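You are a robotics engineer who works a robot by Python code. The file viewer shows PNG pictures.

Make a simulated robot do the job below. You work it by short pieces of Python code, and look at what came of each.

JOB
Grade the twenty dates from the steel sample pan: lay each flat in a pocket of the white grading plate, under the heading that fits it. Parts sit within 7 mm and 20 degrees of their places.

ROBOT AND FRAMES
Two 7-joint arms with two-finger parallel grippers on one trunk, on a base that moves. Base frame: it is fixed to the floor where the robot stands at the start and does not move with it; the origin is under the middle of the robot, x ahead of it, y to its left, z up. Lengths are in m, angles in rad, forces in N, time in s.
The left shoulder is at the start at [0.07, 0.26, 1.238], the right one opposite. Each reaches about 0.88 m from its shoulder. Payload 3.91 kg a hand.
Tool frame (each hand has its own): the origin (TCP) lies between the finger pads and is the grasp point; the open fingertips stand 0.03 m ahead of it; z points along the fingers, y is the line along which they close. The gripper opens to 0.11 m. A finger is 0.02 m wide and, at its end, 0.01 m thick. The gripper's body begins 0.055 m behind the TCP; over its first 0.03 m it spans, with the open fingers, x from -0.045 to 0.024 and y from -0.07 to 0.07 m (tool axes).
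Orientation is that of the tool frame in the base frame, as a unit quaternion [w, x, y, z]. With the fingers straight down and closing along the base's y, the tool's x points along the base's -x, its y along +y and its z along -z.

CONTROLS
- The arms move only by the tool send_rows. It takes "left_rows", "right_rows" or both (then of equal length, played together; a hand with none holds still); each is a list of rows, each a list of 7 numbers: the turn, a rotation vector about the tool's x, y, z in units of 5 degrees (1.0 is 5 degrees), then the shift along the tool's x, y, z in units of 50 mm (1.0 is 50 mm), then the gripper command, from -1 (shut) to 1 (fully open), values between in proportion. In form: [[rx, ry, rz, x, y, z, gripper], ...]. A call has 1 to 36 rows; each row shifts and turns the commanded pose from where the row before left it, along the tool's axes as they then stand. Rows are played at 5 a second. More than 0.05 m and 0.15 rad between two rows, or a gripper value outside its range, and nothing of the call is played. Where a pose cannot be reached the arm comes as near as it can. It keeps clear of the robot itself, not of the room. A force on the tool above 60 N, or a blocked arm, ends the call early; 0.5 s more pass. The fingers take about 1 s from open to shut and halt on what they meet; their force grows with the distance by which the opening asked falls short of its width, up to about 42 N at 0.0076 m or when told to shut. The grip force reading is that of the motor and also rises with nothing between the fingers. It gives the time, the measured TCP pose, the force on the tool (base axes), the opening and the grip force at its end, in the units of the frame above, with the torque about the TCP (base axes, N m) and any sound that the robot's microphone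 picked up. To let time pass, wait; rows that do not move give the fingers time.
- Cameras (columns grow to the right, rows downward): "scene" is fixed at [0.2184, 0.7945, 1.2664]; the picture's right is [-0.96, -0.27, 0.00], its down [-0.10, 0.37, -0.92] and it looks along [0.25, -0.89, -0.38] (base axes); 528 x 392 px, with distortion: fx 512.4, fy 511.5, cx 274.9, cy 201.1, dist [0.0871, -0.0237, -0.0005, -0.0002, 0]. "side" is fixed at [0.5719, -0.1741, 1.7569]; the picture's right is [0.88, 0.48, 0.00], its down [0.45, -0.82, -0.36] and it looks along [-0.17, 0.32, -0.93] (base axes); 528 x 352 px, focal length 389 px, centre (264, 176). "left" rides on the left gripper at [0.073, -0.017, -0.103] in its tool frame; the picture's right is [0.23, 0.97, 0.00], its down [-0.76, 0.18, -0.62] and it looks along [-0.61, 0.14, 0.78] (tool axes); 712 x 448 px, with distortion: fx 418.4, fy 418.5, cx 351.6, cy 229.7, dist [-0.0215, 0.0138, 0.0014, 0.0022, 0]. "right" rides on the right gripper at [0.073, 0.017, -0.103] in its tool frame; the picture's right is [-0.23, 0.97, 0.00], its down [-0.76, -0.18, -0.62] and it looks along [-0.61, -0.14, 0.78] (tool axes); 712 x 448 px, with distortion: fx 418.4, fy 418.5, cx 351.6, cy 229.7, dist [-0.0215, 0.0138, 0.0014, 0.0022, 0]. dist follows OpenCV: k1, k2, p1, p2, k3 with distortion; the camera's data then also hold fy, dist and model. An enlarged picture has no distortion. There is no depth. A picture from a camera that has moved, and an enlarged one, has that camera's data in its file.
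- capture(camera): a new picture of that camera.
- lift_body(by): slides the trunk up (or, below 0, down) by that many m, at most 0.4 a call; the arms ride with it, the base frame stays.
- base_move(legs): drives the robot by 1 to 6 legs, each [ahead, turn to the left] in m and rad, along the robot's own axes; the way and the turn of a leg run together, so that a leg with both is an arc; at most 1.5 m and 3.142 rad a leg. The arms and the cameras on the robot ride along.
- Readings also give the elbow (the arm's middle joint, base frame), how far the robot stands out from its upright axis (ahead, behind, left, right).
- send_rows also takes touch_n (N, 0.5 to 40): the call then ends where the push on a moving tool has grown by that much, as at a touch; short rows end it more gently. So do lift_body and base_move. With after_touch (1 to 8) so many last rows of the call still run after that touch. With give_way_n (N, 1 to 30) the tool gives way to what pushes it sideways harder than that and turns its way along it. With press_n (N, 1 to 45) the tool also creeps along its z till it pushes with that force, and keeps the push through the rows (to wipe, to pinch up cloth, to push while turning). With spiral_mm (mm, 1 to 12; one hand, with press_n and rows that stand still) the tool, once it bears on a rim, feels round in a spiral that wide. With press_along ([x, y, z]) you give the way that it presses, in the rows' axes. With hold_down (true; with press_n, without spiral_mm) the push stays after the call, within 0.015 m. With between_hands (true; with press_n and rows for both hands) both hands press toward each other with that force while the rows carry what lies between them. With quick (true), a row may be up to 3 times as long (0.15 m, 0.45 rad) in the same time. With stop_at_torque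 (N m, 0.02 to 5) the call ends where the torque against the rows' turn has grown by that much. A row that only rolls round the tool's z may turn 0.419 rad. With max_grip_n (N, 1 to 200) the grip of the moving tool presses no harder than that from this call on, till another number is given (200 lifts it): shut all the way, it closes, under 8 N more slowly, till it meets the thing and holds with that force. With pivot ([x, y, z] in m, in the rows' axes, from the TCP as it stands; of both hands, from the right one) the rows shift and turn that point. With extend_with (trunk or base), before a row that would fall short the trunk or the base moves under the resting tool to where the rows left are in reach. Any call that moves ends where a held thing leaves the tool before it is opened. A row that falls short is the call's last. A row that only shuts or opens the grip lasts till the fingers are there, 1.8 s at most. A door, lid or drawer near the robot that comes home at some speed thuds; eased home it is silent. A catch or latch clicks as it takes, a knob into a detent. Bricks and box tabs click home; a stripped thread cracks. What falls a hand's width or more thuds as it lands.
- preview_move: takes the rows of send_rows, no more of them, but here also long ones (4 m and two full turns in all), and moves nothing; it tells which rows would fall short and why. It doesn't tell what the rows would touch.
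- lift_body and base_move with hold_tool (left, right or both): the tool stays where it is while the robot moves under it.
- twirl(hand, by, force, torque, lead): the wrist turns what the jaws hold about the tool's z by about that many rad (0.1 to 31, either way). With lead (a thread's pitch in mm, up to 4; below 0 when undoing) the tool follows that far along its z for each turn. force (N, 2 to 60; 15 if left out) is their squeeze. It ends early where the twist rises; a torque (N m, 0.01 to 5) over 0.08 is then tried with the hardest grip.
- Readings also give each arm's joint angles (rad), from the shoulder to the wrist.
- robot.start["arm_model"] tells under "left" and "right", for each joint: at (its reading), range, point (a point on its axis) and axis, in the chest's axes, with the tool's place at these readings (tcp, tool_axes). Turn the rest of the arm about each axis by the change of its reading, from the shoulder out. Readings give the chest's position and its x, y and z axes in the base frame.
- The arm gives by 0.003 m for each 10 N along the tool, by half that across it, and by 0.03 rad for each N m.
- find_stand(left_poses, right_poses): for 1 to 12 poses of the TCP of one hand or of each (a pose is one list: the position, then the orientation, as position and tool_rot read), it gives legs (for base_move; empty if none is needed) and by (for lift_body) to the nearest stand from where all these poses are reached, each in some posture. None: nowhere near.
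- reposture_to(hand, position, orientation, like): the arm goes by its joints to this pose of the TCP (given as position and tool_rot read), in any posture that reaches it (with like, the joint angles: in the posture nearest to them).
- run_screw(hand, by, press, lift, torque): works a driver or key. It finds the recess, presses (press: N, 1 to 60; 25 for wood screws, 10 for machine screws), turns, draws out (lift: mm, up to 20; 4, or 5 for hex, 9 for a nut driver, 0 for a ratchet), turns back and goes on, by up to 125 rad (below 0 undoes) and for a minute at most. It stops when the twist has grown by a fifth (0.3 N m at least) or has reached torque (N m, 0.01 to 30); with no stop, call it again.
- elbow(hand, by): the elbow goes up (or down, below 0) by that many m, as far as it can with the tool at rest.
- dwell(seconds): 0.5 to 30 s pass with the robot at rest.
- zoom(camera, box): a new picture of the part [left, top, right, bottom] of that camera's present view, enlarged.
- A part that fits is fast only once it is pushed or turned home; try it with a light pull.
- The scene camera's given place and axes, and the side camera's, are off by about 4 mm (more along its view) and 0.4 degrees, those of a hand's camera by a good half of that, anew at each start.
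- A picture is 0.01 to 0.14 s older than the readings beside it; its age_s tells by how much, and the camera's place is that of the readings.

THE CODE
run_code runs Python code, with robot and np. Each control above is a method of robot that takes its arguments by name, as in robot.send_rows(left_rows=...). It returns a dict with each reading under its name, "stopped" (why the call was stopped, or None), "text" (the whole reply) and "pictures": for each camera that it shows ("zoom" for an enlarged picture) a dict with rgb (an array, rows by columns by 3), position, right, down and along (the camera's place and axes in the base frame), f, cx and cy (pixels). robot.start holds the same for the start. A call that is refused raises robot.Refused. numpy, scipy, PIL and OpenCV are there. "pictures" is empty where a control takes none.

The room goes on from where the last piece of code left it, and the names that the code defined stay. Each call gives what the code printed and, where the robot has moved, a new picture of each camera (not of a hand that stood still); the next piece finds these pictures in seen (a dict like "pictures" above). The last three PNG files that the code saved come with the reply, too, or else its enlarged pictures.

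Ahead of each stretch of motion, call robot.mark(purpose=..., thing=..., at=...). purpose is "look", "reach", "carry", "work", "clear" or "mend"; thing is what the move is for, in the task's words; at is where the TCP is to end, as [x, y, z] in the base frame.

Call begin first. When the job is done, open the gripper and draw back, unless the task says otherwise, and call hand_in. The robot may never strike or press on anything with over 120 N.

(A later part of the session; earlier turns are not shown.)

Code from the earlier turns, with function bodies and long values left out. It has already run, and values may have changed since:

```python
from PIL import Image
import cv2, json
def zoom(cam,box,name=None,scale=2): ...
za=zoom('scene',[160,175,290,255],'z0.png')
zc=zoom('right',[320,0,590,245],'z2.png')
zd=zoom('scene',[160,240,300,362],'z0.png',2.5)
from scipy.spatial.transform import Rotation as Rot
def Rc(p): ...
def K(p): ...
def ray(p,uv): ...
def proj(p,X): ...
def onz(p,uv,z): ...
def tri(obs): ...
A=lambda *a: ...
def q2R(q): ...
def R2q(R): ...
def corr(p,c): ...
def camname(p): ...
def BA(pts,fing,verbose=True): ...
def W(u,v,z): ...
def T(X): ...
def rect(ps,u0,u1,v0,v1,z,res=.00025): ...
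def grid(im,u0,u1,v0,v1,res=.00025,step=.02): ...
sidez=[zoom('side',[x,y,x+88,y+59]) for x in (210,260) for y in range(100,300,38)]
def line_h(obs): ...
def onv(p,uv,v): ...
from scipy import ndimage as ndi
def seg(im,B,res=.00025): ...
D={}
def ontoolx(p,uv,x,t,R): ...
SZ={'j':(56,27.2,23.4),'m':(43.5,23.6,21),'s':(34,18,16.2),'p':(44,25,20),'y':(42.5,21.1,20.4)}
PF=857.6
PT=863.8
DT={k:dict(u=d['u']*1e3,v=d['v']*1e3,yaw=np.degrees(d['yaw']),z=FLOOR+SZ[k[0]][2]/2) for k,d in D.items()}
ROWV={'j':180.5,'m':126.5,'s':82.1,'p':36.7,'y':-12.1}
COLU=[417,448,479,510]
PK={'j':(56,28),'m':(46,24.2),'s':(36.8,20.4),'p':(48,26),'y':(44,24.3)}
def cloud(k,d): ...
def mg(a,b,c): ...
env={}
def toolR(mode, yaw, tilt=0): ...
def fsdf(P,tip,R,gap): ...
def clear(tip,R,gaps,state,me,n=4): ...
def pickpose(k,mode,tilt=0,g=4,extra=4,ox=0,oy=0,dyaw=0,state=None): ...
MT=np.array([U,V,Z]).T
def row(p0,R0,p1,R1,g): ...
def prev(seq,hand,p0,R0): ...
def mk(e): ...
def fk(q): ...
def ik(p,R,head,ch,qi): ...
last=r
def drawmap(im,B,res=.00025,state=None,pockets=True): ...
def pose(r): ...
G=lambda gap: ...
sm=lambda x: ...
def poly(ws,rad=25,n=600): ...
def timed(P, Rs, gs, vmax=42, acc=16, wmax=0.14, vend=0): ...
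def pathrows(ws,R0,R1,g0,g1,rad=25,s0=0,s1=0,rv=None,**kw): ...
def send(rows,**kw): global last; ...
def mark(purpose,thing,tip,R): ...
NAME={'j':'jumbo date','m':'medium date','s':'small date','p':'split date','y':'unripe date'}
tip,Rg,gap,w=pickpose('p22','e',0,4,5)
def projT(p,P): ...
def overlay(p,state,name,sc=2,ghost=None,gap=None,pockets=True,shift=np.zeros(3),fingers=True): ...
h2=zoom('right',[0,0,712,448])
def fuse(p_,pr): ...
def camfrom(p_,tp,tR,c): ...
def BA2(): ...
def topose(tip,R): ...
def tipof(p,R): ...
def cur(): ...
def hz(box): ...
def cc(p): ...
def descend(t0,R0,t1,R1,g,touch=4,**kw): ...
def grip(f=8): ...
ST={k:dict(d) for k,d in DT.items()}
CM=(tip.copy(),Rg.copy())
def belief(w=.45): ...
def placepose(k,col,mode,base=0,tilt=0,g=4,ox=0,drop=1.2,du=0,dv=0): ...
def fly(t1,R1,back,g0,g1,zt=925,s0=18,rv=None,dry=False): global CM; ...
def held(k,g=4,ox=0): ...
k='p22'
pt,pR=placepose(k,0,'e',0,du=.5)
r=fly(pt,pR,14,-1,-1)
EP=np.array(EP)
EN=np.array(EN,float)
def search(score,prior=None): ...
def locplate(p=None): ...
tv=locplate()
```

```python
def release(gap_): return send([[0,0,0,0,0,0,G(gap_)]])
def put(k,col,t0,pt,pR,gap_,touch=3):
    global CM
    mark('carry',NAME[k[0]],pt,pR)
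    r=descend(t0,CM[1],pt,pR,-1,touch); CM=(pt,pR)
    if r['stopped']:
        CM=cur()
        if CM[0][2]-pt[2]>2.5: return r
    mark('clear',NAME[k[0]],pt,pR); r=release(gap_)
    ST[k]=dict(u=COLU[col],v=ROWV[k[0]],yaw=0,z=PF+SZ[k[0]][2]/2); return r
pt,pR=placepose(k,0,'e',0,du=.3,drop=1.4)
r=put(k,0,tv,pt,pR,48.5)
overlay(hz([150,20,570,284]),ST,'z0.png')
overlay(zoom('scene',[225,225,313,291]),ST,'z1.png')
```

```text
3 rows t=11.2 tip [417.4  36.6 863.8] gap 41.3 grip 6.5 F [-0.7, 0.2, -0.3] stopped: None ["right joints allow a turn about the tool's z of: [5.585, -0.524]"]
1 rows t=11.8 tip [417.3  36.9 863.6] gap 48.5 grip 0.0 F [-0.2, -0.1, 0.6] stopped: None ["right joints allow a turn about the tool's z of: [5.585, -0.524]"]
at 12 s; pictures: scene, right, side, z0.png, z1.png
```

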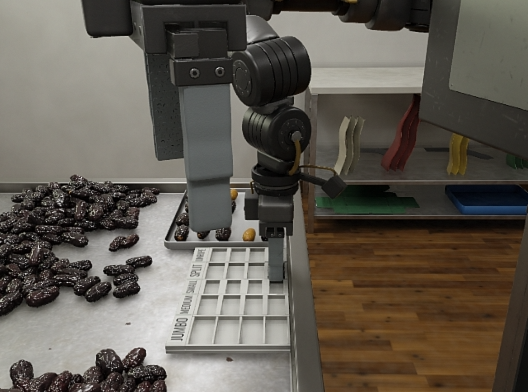

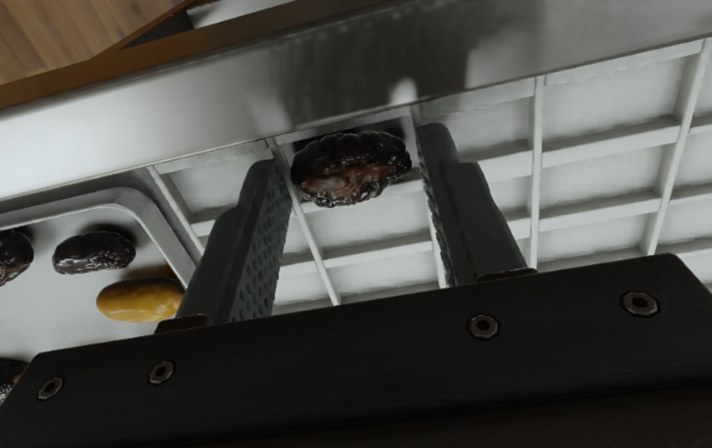

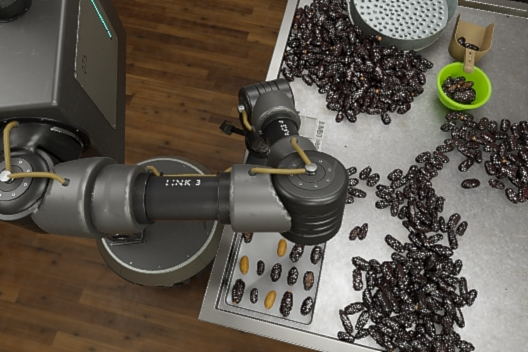

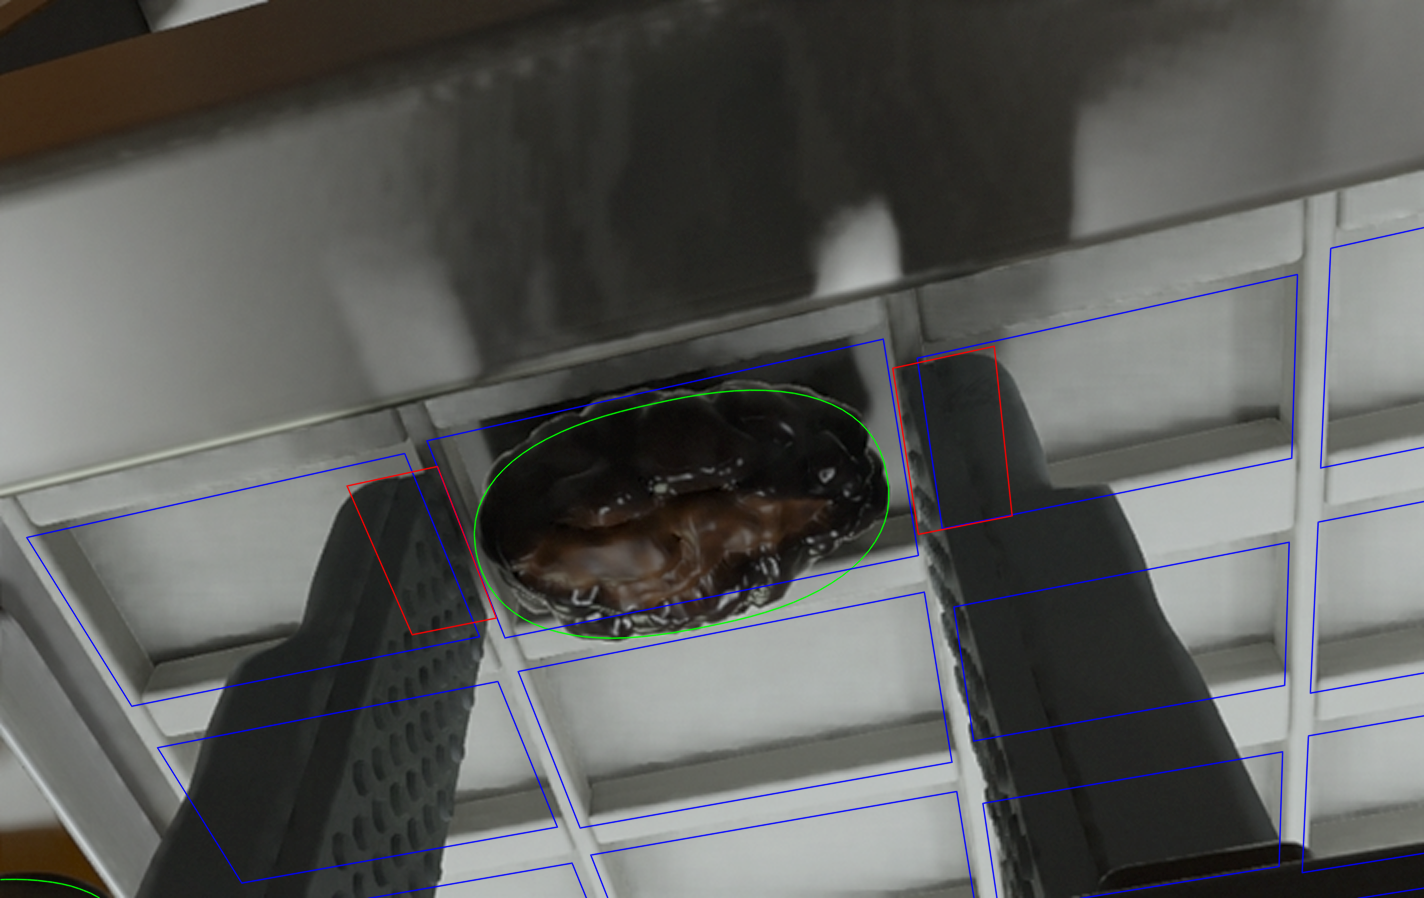

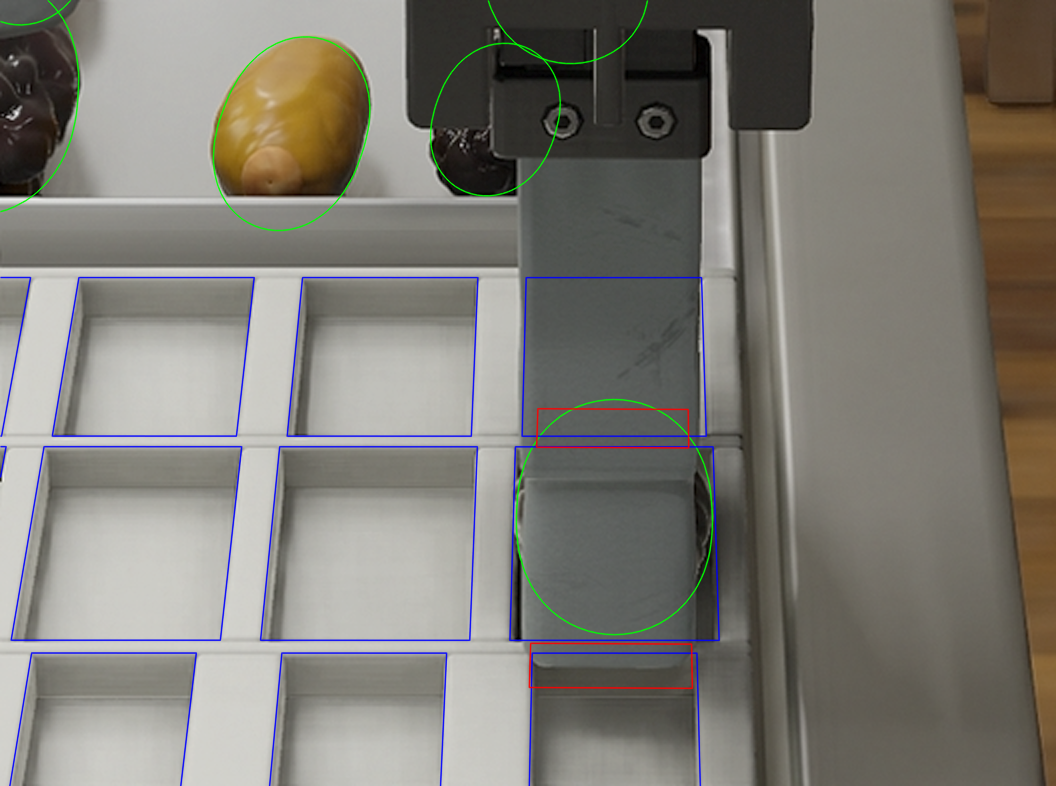

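```python
pnow=hz([150,20,570,284]); tvv=locplate()
def line_v(obs):
    Aa=[];b=[]
    for p,uv in obs:
        q=cc(p); o=T(q['position']); d=T(ray(q,uv)[0]); n=A(d[2],-d[0]); n/=np.linalg.norm(n); Aa.append(n); b.append(n@o[[0,2]])
    return np.linalg.lstsq(np.array(Aa),np.array(b),rcond=None)[0]
for uv in [(100,476),(300,430),(1300,199)]:
    print([np.round(T(onz(cc(pnow),A(*uv)/2,z))[0]*1000+tvv-cur()[0],1) for z in(.872,.876)])
Bq=(.37,.43,-.33,.03)
ims=[grid(rect(ps,*Bq,.876,res=.0002),*Bq,res=.0002,step=.01)[:900] for ps in (sidez,[zc],[zd,za],[h2],[pnow])]
Image.fromarray(np.hstack(ims)).save('z0.png')
def room(k,mode,tilt,g,ox,dyaw,state):
    tip,R,gap,w=pickpose(k,mode,tilt,g,0,ox,0,dyaw,state)
    own=(cloud(k,state[k])-tip)@R; own=own[(abs(own[:,0])<10)&(own[:,2]<0)]; lo,hi=own[:,1].min(),own[:,1].max()
    P=np.vstack([env['panwall'],env['rim']]+[cloud(j,d) for j,d in state.items() if j!=k and np.hypot(d['u']-tip[0],d['v']-tip[1])<80]); q=(P-tip)@R
    q=q[(abs(q[:,0])<10.8)&(q[:,2]<.7)]; rnd=np.where(q[:,2]>-1.3,2-np.sqrt(np.maximum(0,4-(q[:,2]+1.3)**2)),0)
    a=(q[:,1]+rnd)[q[:,1]>0]; b=(-q[:,1]+rnd)[q[:,1]<0]
    return round(min(a.min() if len(a) else 99,99)-hi-10.2,1),round(min(b.min() if len(b) else 99,99)+lo-10.2,1)
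for k in ST:
    if ST[k]['v']<-50: print(k,'e',room(k,'e',0,4,0,0,ST),'w',[tuple(map(float,room(k,'w',t,3.5,0,0,ST))) for t in(-14,-7,0,7,14)])
```

```text
plate: n 246 score 0.60 tip by sight [418.2  36.  864.8] reading [417.3  36.9 863.6] cmd [417.3  36.7 865. ]
[array([397.1, -18.6, 873.2]), array([395.4, -16.3, 877.2])]
[array([397.1,   2.8, 873.2]), array([395.3,   4.5, 877.2])]
[array([396.7,  96.8, 873.2]), array([395. ,  95.5, 877.2])]
s11 e (np.float64(3.7), np.float64(-2.2)) w [(-1.7, -0.3), (-1.7, 1.5), (-1.7, 1.8), (-2.2, 2.4), (-3.0, 3.5)]
y12 e (np.float64(-8.2), np.float64(67.6)) w [(11.8, -1.9), (10.7, -1.6), (10.7, -1.6), (10.3, -1.5), (9.2, -0.4)]
j13 e (np.float64(-5.0), np.float64(-1.7)) w [(7.7, 9.8), (2.9, 10.5), (1.9, 10.6), (2.1, 11.1), (1.8, 14.6)]
s14 e (np.float64(12.6), np.float64(-7.3)) w [(5.1, -0.4), (4.8, 0.7), (4.8, 1.3), (4.2, 1.6), (3.2, 1.5)]
m15 e (np.float64(1.8), np.float64(1.8)) w [(1.2, 4.8), (1.1, 5.2), (0.5, 5.1), (0.2, 5.7), (-0.2, 9.2)]
p21 e (np.float64(-7.4), np.float64(17.6)) w [(76.5, -11.1), (76.3, -10.5), (76.3, -10.6), (76.3, -10.8), (76.5, -9.8)]
y23 e (np.float64(-1.7), np.float64(4.2)) w [(-0.7, 70.8), (-0.9, 71.7), (-0.9, 75.6), (-1.3, 78.3), (-2.1, 78.3)]
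j24 e (np.float64(-7.3), np.float64(-3.8)) w [(8.4, -1.1), (5.7, -0.6), (5.3, -0.6), (5.2, -0.5), (4.7, 0.7)]
p25 e (np.float64(1.3), np.float64(5.9)) w [(-5.3, 4.0), (-6.2, 4.9), (-6.2, 5.4), (-6.3, 5.4), (-6.7, 6.2)]
y31 e (np.float64(17.4), np.float64(-1.7)) w [(9.9, -1.0), (7.1, -0.5), (6.6, -0.2), (6.6, 0.4), (6.1, 0.4)]
s32 e (np.float64(71.8), np.float64(16.7)) w [(4.7, 5.4), (4.4, 6.4), (4.4, 6.9), (3.8, 6.9), (2.9, 7.3)]
m33 e (np.float64(4.2), np.float64(6.6)) w [(4.5, 4.5), (3.5, 4.9), (3.5, 4.9), (3.2, 5.5), (2.5, 8.8)]
m34 e (np.float64(-2.3), np.float64(0.0)) w [(2.6, 2.6), (1.6, 3.3), (1.5, 3.5), (1.4, 3.5), (0.8, 4.5)]
p35 e (np.float64(5.5), np.float64(0.4)) w [(0.5, 0.6), (0.4, 1.2), (-0.3, 1.5), (-0.7, 1.5), (-1.0, 2.2)]
j41 e (np.float64(-0.4), np.float64(-5.3)) w [(10.4, -1.1), (4.4, -0.5), (3.2, -0.6), (3.3, -0.2), (3.1, 10.9)]
s42 e (np.float64(16.7), np.float64(2.8)) w [(5.0, 0.9), (4.7, 2.0), (4.7, 2.6), (4.2, 2.8), (3.3, 2.9)]
y43 e (np.float64(5.8), np.float64(-0.6)) w [(1.3, 4.5), (1.1, 5.0), (1.1, 4.9), (0.7, 5.3), (-0.2, 7.8)]
j44 e (np.float64(0.1), np.float64(-6.0)) w [(9.9, 1.0), (7.4, 1.5), (7.0, 1.6), (6.9, 1.8), (6.3, 3.3)]
m45 e (np.float64(-4.9), np.float64(4.3)) w [(-7.1, 5.4), (-7.8, 6.3), (-7.9, 6.7), (-7.8, 6.7), (-8.3, 7.5)]
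at 12 s; pictures: z0.png
```

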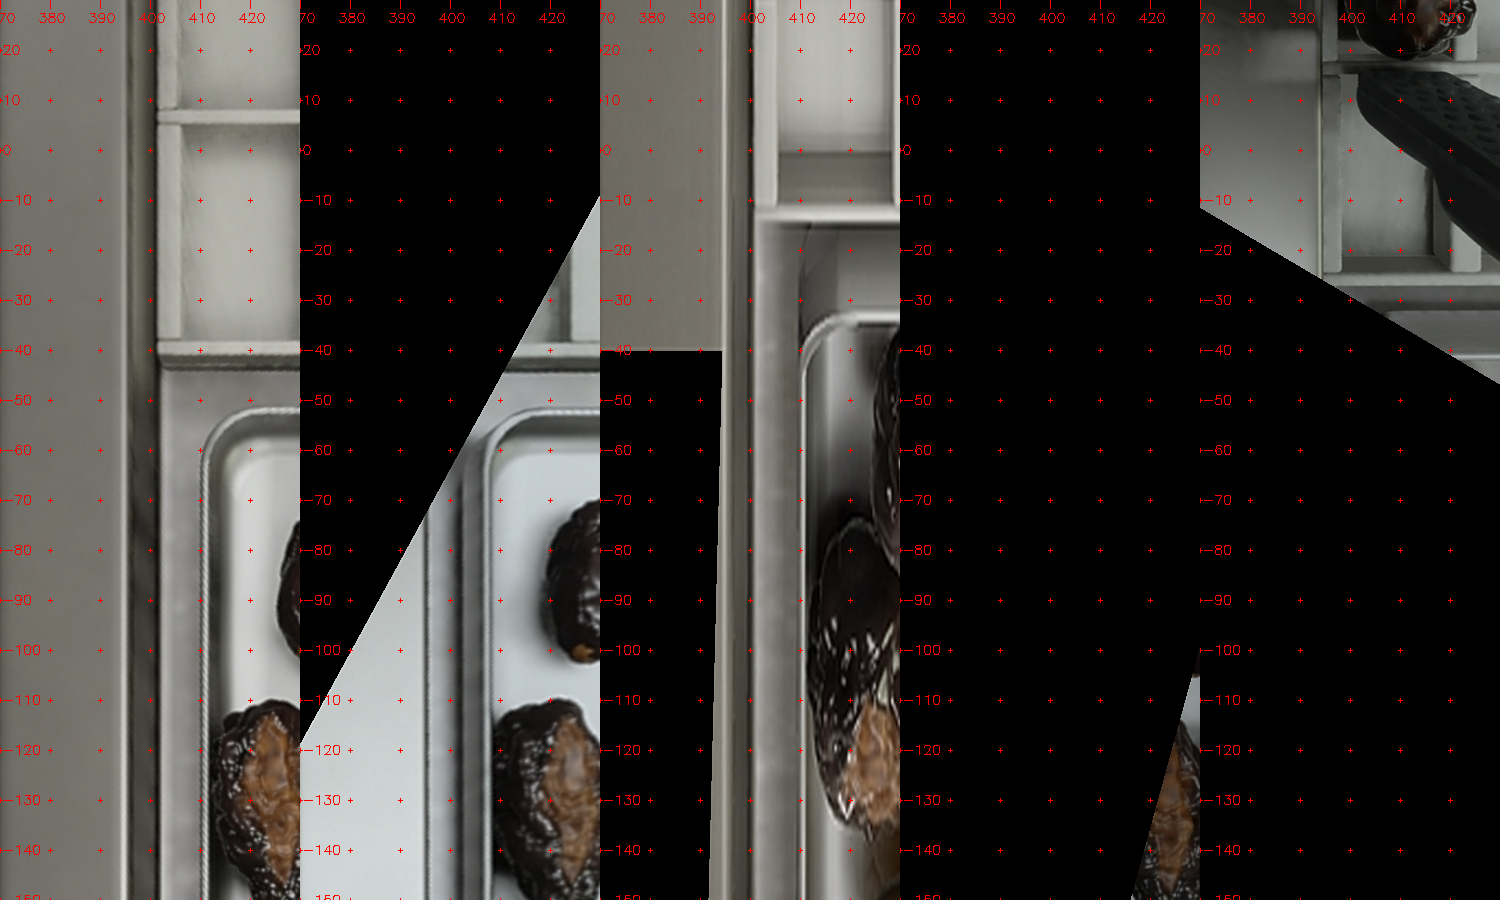

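```python
env['rim']=np.vstack([mg(np.arange(380,399.1,1.),np.arange(-300,230,2.),[876.5]),mg([399],np.arange(-300,230,2.),np.arange(860,877,1.))])
def hull_local(k):
    d=DT[k]; P=D[k]['P']*1000-[d['u'],d['v']]; P=np.vstack([a+(b-a)*np.linspace(0,1,12)[:,None] for a,b in zip(P,np.roll(P,-1,0))])
    P=P@Rot.from_euler('z',d['yaw'],degrees=True).as_matrix()[:2,:2]; th=np.linspace(-np.pi,np.pi,96,endpoint=False)
    rr=np.interp(th,np.arctan2(P[:,1],P[:,0]),np.hypot(*P.T),period=2*np.pi)
    if k in('y12','p21','p25','m45'):
        rr=np.minimum(rr,(abs(np.cos(th)/SZ[k[0]][1]*2)**2.4+abs(np.sin(th)/SZ[k[0]][0]*2)**2.4)**(-1/2.4)+.3)
    return np.c_[rr*np.cos(th),rr*np.sin(th)]
LC={}
for k in DT:
    H=hull_local(k); L_,W_,H_=SZ[k[0]]; core=np.c_[0*H[:,0],H[:,1]*.25]
    LC[k]=np.vstack([np.c_[core+(H-core)*np.cos(a),np.full(len(H),np.sin(a)*H_/2)] for a in np.linspace(-1.45,1.45,25)])
cloud0=cloud
def cloud(k,d): return Rot.from_euler('z',d['yaw'],degrees=True).apply(LC[k])+[d['u'],d['v'],d['z']]
def best(k,mode,gone,tilts,oxs=(-4,-2,0,2,4),dys=(-8,-4,0,4,8),g=3.5,n=4):
    s={j:d for j,d in ST.items() if j not in gone}; o=[]
    for t in tilts:
        for ox in oxs:
            for dy in dys:
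                a,b=room(k,mode,t,g,ox,dy,s); o.append((min(a,b,4.5)-.03*abs(t)-.08*abs(ox)-.05*abs(dy),t,ox,dy,float(a),float(b)))
    o.sort(reverse=True); print(k,mode,gone,[x[1:] for x in o[:n]])
best('s11','e',[],(-8,-4,0,4,8),dys=(0,5,10,15))
best('y12','w',[],(0,10,14,17),g=3)
best('s11','w',['y12'],(0,5))
best('j24','w',[],(0,12,16))
best('p35','e',[],(-4,0,4))
best('p35','w',['m34'],(-17,-14,-7,0),g=3)
best('m45','e',['p35'],(0,))
best('m15','e',[],(0,));best('m15','e',['p25'],(-4,0,4));best('m15','w',['s14'],(-17,-14,0),g=3)
best('p25','e',[],(-4,0,4))
best('y31','w',['s32'],(0,7,14,17),g=3)
best('j41','w',['s42'],(0,7,14,17))
best('s14','w',[],(0,7));best('j13','w',[],(0,-7,-12))
best('p21','e',['s11'],(0,))
```

```text
s11 e [] [(0, -4, 15, 4.0, 2.5), (4, -4, 15, 3.8, 2.6), (-4, -4, 15, 4.6, 2.3), (8, -4, 15, 2.1, 2.6)]
y12 w [] [(17, 0, 4, 8.4, 2.6), (17, 2, 4, 8.4, 2.6), (17, -2, 4, 8.4, 2.6), (17, 0, 0, 8.3, 2.2)]
s11 w ['y12'] [(5, 4, 0, 40.2, 2.9), (5, 0, 4, 41.1, 2.7), (5, 2, 0, 40.3, 2.6), (5, 2, 4, 41.1, 2.8)]
j24 w [] [(16, 4, 0, 3.5, 2.7), (16, 4, -4, 2.7, 2.9), (16, 4, 4, 4.4, 2.5), (16, 2, 0, 3.6, 2.1)]
p35 e [] [(0, 4, -8, 6.2, 3.8), (4, 4, -8, 6.1, 3.8), (-4, 4, -8, 6.2, 3.7), (0, 4, -4, 6.0, 2.1)]
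p35 w ['m34'] [(-17, 0, 0, 76.4, 36.1), (-17, 2, 0, 76.4, 36.1), (-17, -2, 0, 76.4, 36.1), (-17, 0, -4, 76.5, 36.0)]
m45 e ['p35'] [(0, 0, 4, 6.5, 4.5), (0, 4, 0, 14.0, 5.2), (0, 2, 4, 21.3, 4.8), (0, 0, 8, 43.6, 5.0)]
m15 e [] [(0, 0, 0, 1.8, 2.0), (0, -2, 0, 1.8, 2.0), (0, 2, 0, 1.7, 2.0), (0, -4, 0, 1.8, 2.0)]
m15 e ['p25'] [(-4, 0, 0, 2.4, 67.2), (-4, 2, 0, 2.4, 67.2), (-4, -2, 0, 2.4, 67.2), (-4, -4, 0, 2.5, 67.2)]
m15 w ['s14'] [(-17, 0, 0, 77.3, 34.4), (-17, 2, 0, 77.3, 34.4), (-17, -2, 0, 77.3, 34.4), (-17, 0, 4, 77.3, 33.8)]
p25 e [] [(0, 0, 8, 2.6, 5.6), (-4, 0, 8, 2.6, 5.6), (0, 2, 8, 2.6, 5.6), (0, -2, 8, 2.6, 5.6)]
y31 w ['s32'] [(17, -4, 0, 36.7, 14.3), (17, 0, -8, 36.8, 13.8), (17, -4, 4, 37.0, 14.3), (17, -4, -4, 36.5, 14.3)]
j41 w ['s42'] [(14, 0, 0, 36.0, 12.0), (17, 0, 0, 35.2, 12.5), (14, 2, 0, 36.0, 12.0), (14, -2, 0, 36.0, 12.1)]
s14 w [] [(0, 4, 4, 4.0, 3.1), (7, 4, 4, 3.5, 3.3), (0, 2, 4, 4.4, 2.9), (7, 2, 4, 3.9, 3.1)]
j13 w [] [(-12, 0, 0, 6.2, 9.5), (-12, 2, 0, 6.7, 9.2), (-12, -2, 0, 5.3, 9.8), (-7, 4, 0, 4.9, 9.6)]
p21 e ['s11'] [(0, -2, 0, 15.5, 17.5), (0, 0, -4, 46.4, 17.2), (0, -4, 0, 38.5, 17.5), (0, -2, -4, 46.3, 17.2)]
at 12 s; pictures: none, as the robot has not moved
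```

```python
def plan_pick(k,mode,tilt=0,g=3.5,ox=0,dyaw=0,cp=None,cm=None,cmax=3):
    # ox,tilt,cp,cm are given for the unflipped hand; end grips use the hand turned by 180 degrees
    a,b=room(k,mode,tilt,g,ox,dyaw,ST); cp=min(a/2,cmax) if cp is None else cp; cm=min(b/2,cmax) if cm is None else cm
    tip,R,_,w=pickpose(k,mode,tilt,g,0,ox,0,dyaw,ST); own=(cloud(k,ST[k])-tip)@R; own=own[(abs(own[:,0])<10)&(own[:,2]<0)]; lo,hi=own[:,1].min(),own[:,1].max()
    gap=hi-lo+cp+cm; mid=(hi+lo)/2; cen=tip+R[:,1]*mid; tip=cen+R[:,1]*(cp-cm)/2
    print(k,'room',a,b,'gap %.1f width %.1f'%(gap,hi-lo),clear(tip,R,[gap,hi-lo],ST,k))
    if mode=='e': R=R@np.diag([-1,-1,1.])
    d=ST[k]; return dict(k=k,mode=mode,tip=tip,R=R,gap=gap,w=hi-lo,dyaw=dyaw,tilt=tilt,c=R.T@(A(d['u'],d['v'],d['z'])-cen))
def locpan(p=None,show=None):
    p=p or hz([0,0,712,448]); f=ndi.gaussian_filter(p['rgb'].astype(float),(.7,.7,0)); lum=f.mean(2); ref=np.percentile(lum,90)
    I=np.log(np.clip(np.minimum(lum,lum-1.6*np.maximum(f[...,0]-f[...,2]-6,0)),.12*ref,None))
    q=cc(p);Rq=Rc(q); t,R=cur(); gp=last['right_finger_gap']*1e3
    def pr(P):
        c=(P@MT.T/1000-q['position'])@Rq; return c[:,:2]/c[:,2:]*q['f']+[q['cx'],q['cy']],c[:,2]
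    m=np.zeros(I.shape,np.uint8); cv2.fillPoly(m,[np.array([[0,335],[712,228],[712,449],[0,449]])],1)
    for s_ in(-1,1): cv2.fillConvexPoly(m,cv2.convexHull(pr(mg([-12,12],[s_*(gp/2-2),s_*(gp/2+16)],[1,-75])@R.T+t)[0].astype(np.int32)),1)
    Ps=[];Ns=[]
    for k,d in ST.items():
        if np.hypot(d['u']-t[0],d['v']-t[1])>110 or d['v']>-50: continue
        P=cloud(k,d); uv,zz=pr(P)
        if zz.min()<.04: continue
        i=cv2.convexHull(uv.astype(np.float32),returnPoints=False).ravel(); H=P[i]; H=np.vstack([H,H[:1]]); s=np.r_[0,np.cumsum(np.linalg.norm(np.diff(pr(H)[0],axis=0),axis=1))]
        H=np.stack([np.interp(np.linspace(0,s[-1],50,endpoint=False),s,H[:,j]) for j in range(3)],1); h=pr(H)[0]
        tg=np.roll(h,-1,0)-np.roll(h,1,0); n=np.c_[tg[:,1],-tg[:,0]]; n/=np.linalg.norm(n,axis=1)[:,None]; n*=np.sign(((h-h.mean(0))*n).sum(1))[:,None]
        ok=(h[:,0]>8)&(h[:,0]<704)&(h[:,1]>8)&(h[:,1]<440); ok[ok]&=m[h[ok,1].astype(int),h[ok,0].astype(int)]==0; Ps.append(H[ok]);Ns.append(n[ok])
    P=np.vstack(Ps);N=np.vstack(Ns); sa=lambda uv:ndi.map_coordinates(I,(uv-.5).T[::-1],order=1,mode='nearest'); b=belief()[0]; d0=t-b
    def sc(d):
        uv=pr(P+d)[0]; return np.mean(np.tanh((sa(uv+N*1.8)-sa(uv-N*1.8))/.8))-.02*(d[2]-d0[2])**2
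    d,s=search(sc); print('pan: n',len(P),'score %.2f'%s,'tip by sight',np.round(t-d,1),'reading',np.round(t,1),'cmd',np.round(CM[0],1)); return t-d
def approach(P_):
    global TV
    mark('reach',NAME[P_['k'][0]],P_['tip'],P_['R'])
    r=fly(P_['tip'],P_['R'],26,G(last['right_finger_gap']*1e3),G(P_['gap']),zt=918,s0=20)
    if r is None: return
    TV=locpan(); sh=cur()[0]-TV
    overlay(hz([190,20,530,234]),ST,'z0.png',ghost=(P_['tip']+sh,P_['R']),shift=sh)
CM=(tvv,CM[1])
PK_=plan_pick('y12','w',17,3,0,2,cp=2)
approach(PK_)
```

```text
y12 room 8.4 2.6 gap 24.4 width 21.1 {'floor': 1.1, 's11': 1.3, 'j13': 6.4, 'panwall': 11.2}
16 rows t=15.5 tip [470.  -75.2 888. ] gap 24.3 grip 0.1 F [0.2, -0.2, -0.8] stopped: None ["right joints allow a turn about the tool's z of: [4.363, -1.571]"]
aim [470.8 -75.9 887.2] rot err [-0.15 -0.09 -0.18] [1.649, 0.649, -1.948, 1.953, -1.201, 0.229, -1.429]
pan: n 208 score 0.61 tip by sight [468.6 -77.3 887.8] reading [470.  -75.2 888. ] cmd [470.8 -75.9 887.2]
at 16 s; pictures: scene, right, side, z0.png
```

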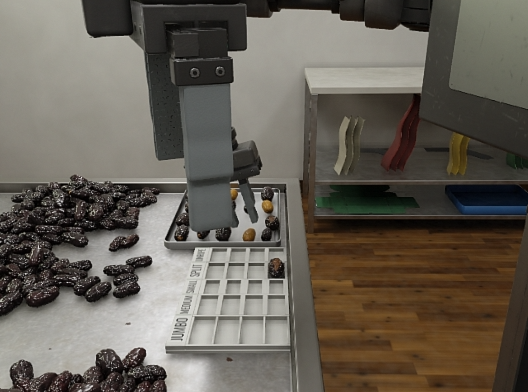

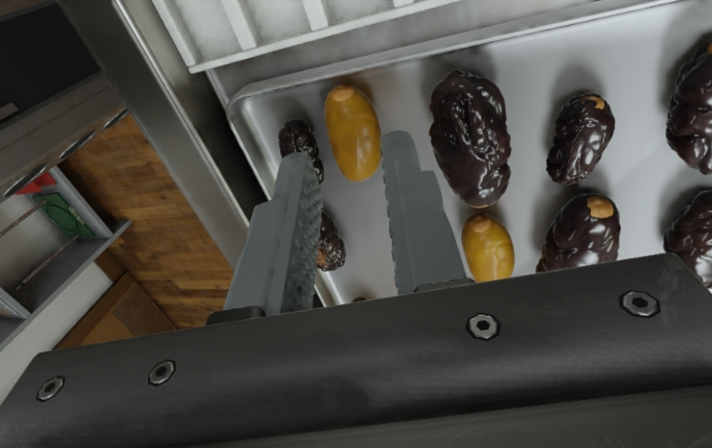

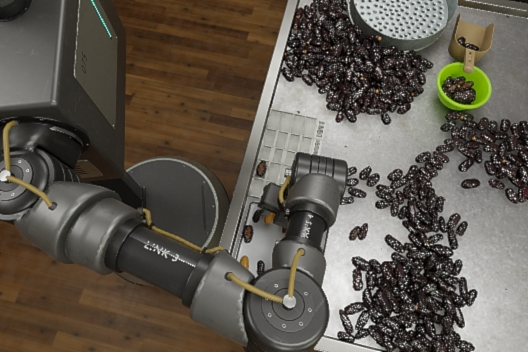

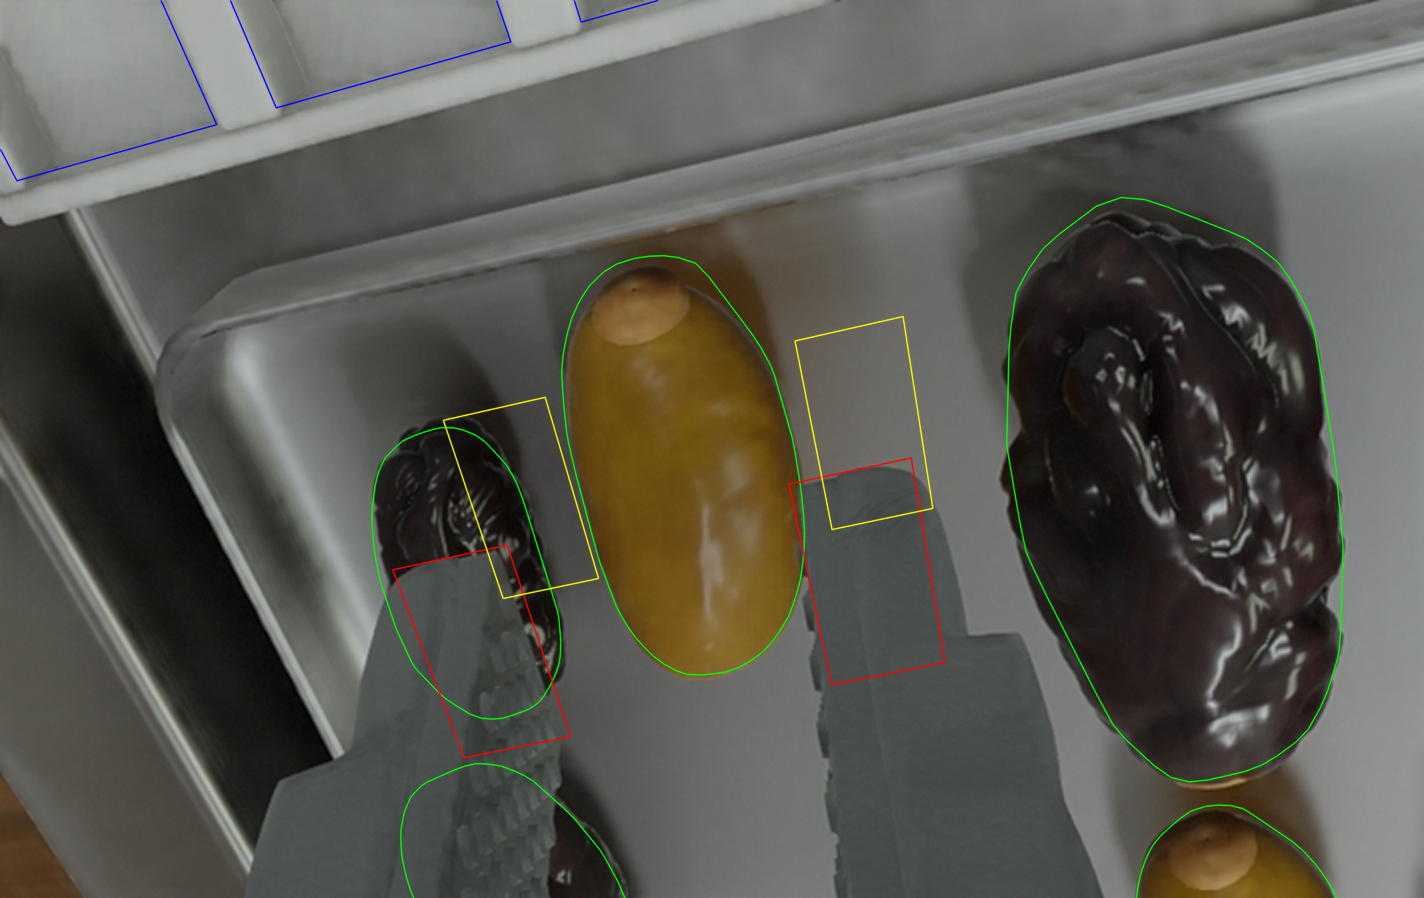

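```python
_=locplate()
overlay(zoom('scene',[205,180,293,246]),ST,'z1.png')
```

```text
plate: n 44 score 0.85 tip by sight [469.  -76.  889.2] reading [470.  -75.2 888. ] cmd [470.8 -75.9 887.2]
at 16 s; pictures: z1.png
```

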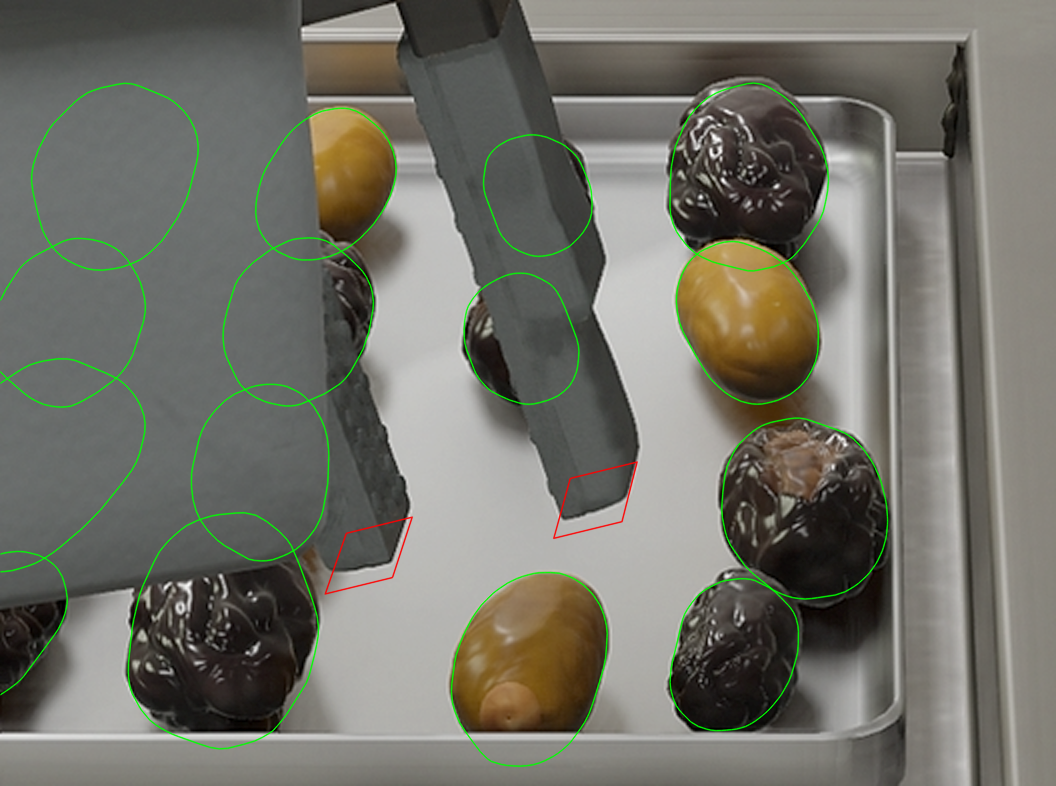

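```python
OFF=A(-.75,.7,-1.8)
def take(P_,t0,touch=3):
    global CM
    mark('reach',NAME[P_['k'][0]],P_['tip'],P_['R'])
    r=descend(t0,CM[1],P_['tip'],P_['R'],G(P_['gap']),touch); CM=(P_['tip'].copy(),P_['R'])
    if r['stopped']:
        CM=cur()
        if np.linalg.norm(CM[0]-P_['tip'])>1.8:
            overlay(hz([190,60,530,274]),ST,'z0.png'); return False
    r=grip(8); overlay(hz([190,60,530,274]),ST,'z0.png')
    return abs(r['right_finger_gap']*1e3-P_['w']+2)<3
ok=take(PK_,A(469.1,-76.2,889.2)); print(ok)
overlay(zoom('scene',[205,195,293,261]),ST,'z1.png')
```

```text
6 rows t=17.4 tip [467.  -73.5 866.1] gap 24.3 grip 0.1 F [0.2, 0.0, -0.7] stopped: stopped in row 6 (right hand): the force on the tool changed by as much as was asked; the commanded pose now lies on the row's line, as far along as the tool got ["right joints allow a turn about the tool's z of: [4.363, -1.571]", "stopped in row 6 (right hand): the force on the tool changed by as much as was asked; the commanded pose now lies on the row's line, as far along as the tool got"]
False
at 17 s; pictures: scene, right, side, z0.png, z1.png
```

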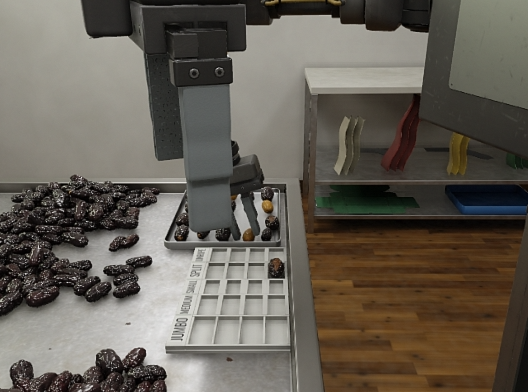

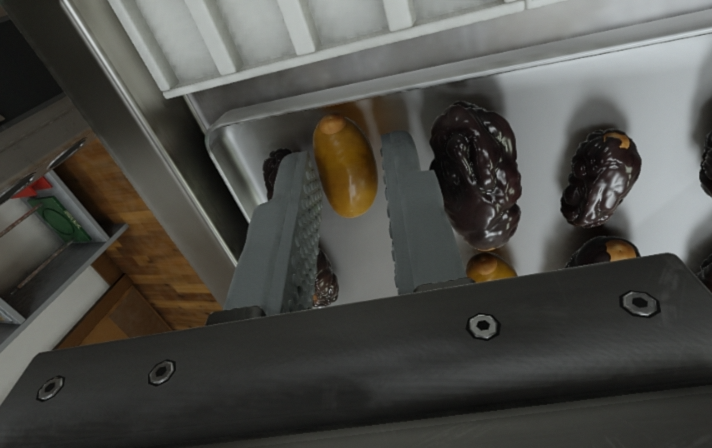

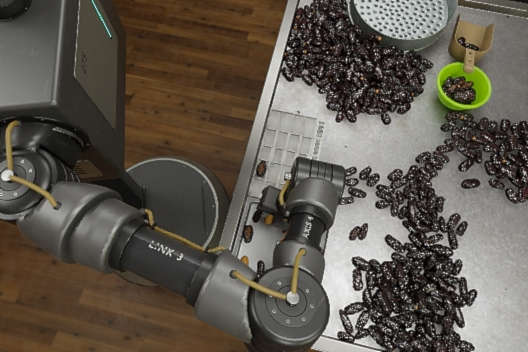

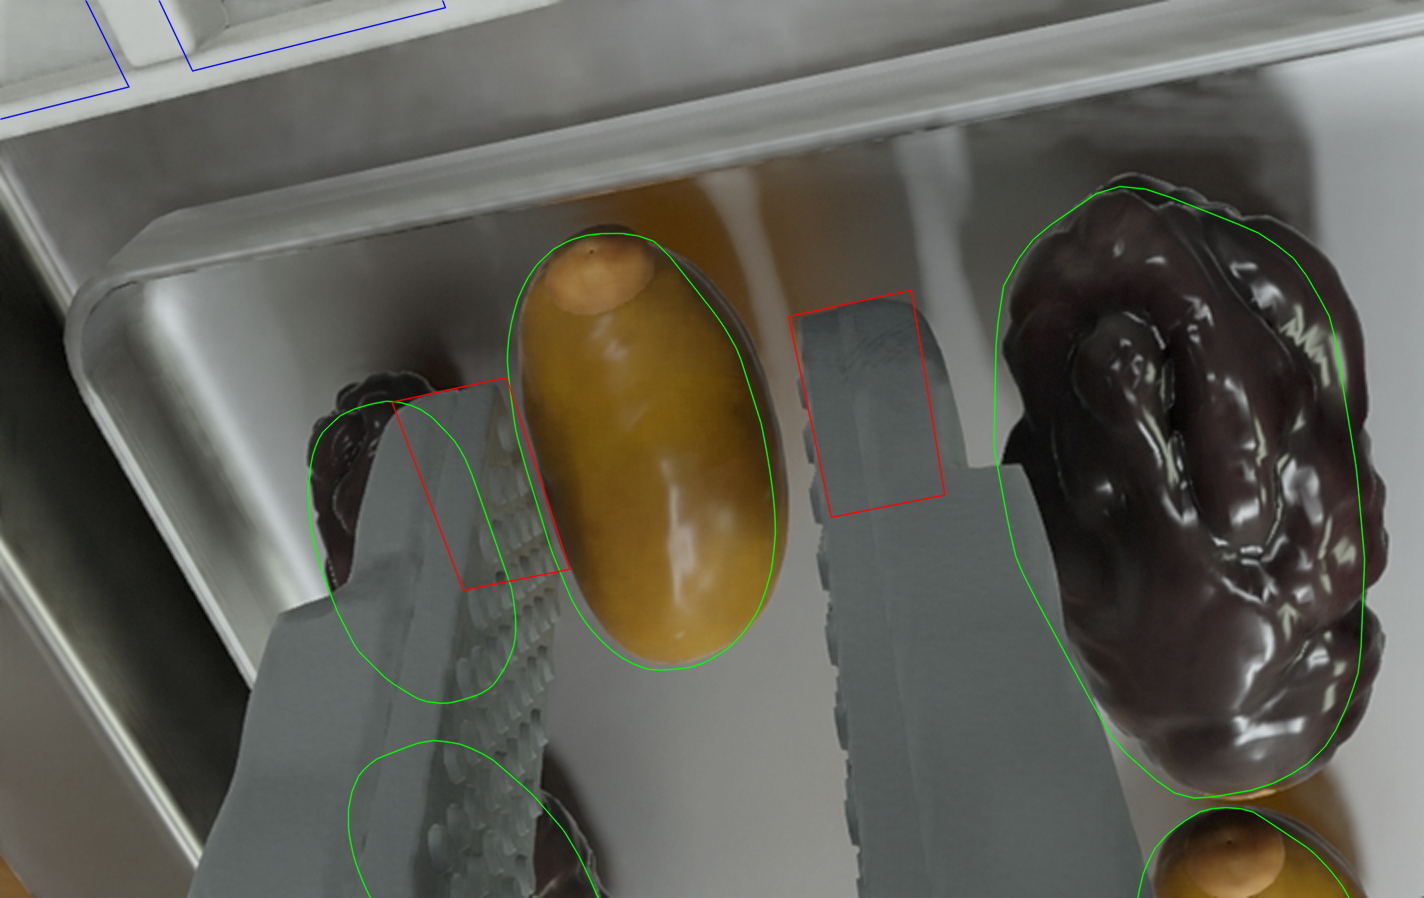

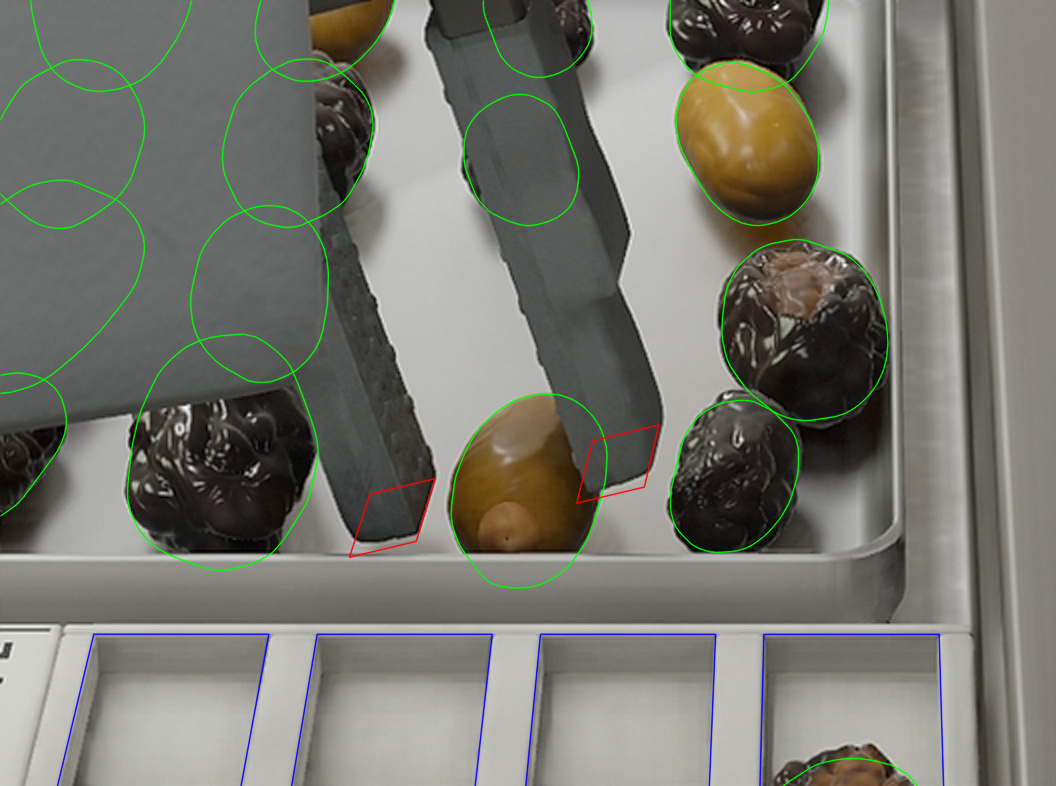

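```python
p_=hz([0,0,712,448]); ta=locplate(p_); tb=locpan(p_); print(PK_['tip'], PK_['R'].T@(ta-PK_['tip']),PK_['R'].T@(tb-PK_['tip']),np.degrees(Rot.from_matrix(PK_['R'].T@cur()[1]).as_rotvec()))
print(clear((ta+tb)/2,PK_['R'],[24.3],ST,None)); print(last['text'])
Image.fromarray(p_['rgb'][:8,:8]).save('z0.png')
```

```text
plate: n 59 score 0.84 tip by sight [465.9 -74.4 866.4] reading [467.  -73.5 866.1] cmd [467.  -73.5 866.1]
pan: n 138 score 0.45 tip by sight [465.3 -75.1 865.6] reading [467.  -73.5 866.1] cmd [467.  -73.5 866.1]
[463.2194 -75.2779 862.349 ] [ 1.0485  1.2996 -4.5902] [ 0.3865  1.0345 -3.7144] [-0.1688 -0.0019 -0.161 ]
{'y12': 0.2, 'floor': 4.7, 'j13': 5.3, 's11': 5.4}
clock: 17.4
left_position: [0.3418, 0.532, 1.1813]
left_tool_rot: [-0.001, -0.303, 0.953, 0.0]
left_force: [0.5, -0.3, -0.5]
left_torque: [0.0, -0.07, -0.01]
left_finger_gap: 0.1098
left_grip_force: 0.0
left_joint angles: [2.185, 0.347, -2.063, 1.353, -1.459, 0.614, 2.466]
left_elbow: [0.0985, 0.5134, 1.4402]
right_position: [0.4771, 0.0545, 0.8929]
right_tool_rot: [-0.094, 0.629, 0.763, -0.113]
right_force: [0.2, 0.0, -0.7]
right_torque: [-0.02, 0.01, 0.06]
right_finger_gap: 0.0243
right_grip_force: 0.1
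right_joint angles: [1.599, 0.637, -1.958, 1.93, -1.176, 0.185, -1.443]
right_elbow: [0.5899, -0.1489, 1.2351]
right joints allow a turn about the tool's z of: [4.363, -1.571]
trunk travel left (down, up): [-0.749, 0.191]
robot x, y, heading: [-0.0002, 0.0008, 0.618]
stands out: [0.641, 0.284, 0.446, 0.538]
chest position: [0.0007, -0.0006, 1.2389]
chest axes: [[0.8152, 0.5792, -0.0002], [-0.5792, 0.8152, 0.0], [0.0002, 0.0001, 1.0]]
stopped in row 6 (right hand): the force on the tool changed by as much as was asked; the commanded pose now lies on the row's line, as far along as the tool got
at 17 s; pictures: z0.png
```

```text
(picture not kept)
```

```python
CM=(CM[0],PK_['R'])
ok=take(PK_,(ta+tb)/2); print(ok)
overlay(zoom('scene',[205,195,293,261]),ST,'z1.png'); ta=locplate()
```

```text
2 rows t=18.4 tip [462.8 -74.6 863.3] gap 24.3 grip 0.0 F [-0.1, 0.2, 0.2] stopped: None ["right joints allow a turn about the tool's z of: [4.363, -1.571]"]
1 rows t=19.1 tip [463.6 -74.6 863.3] gap 20.1 grip 9.7 F [0.4, 1.0, 0.4] stopped: None ["right joints allow a turn about the tool's z of: [4.363, -1.571]"]
True
plate: n 71 score 0.81 tip by sight [462.8 -74.6 862.4] reading [463.6 -74.6 863.3] cmd [463.2 -75.3 862.3]
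at 19 s; pictures: scene, right, side, z0.png, z1.png
```

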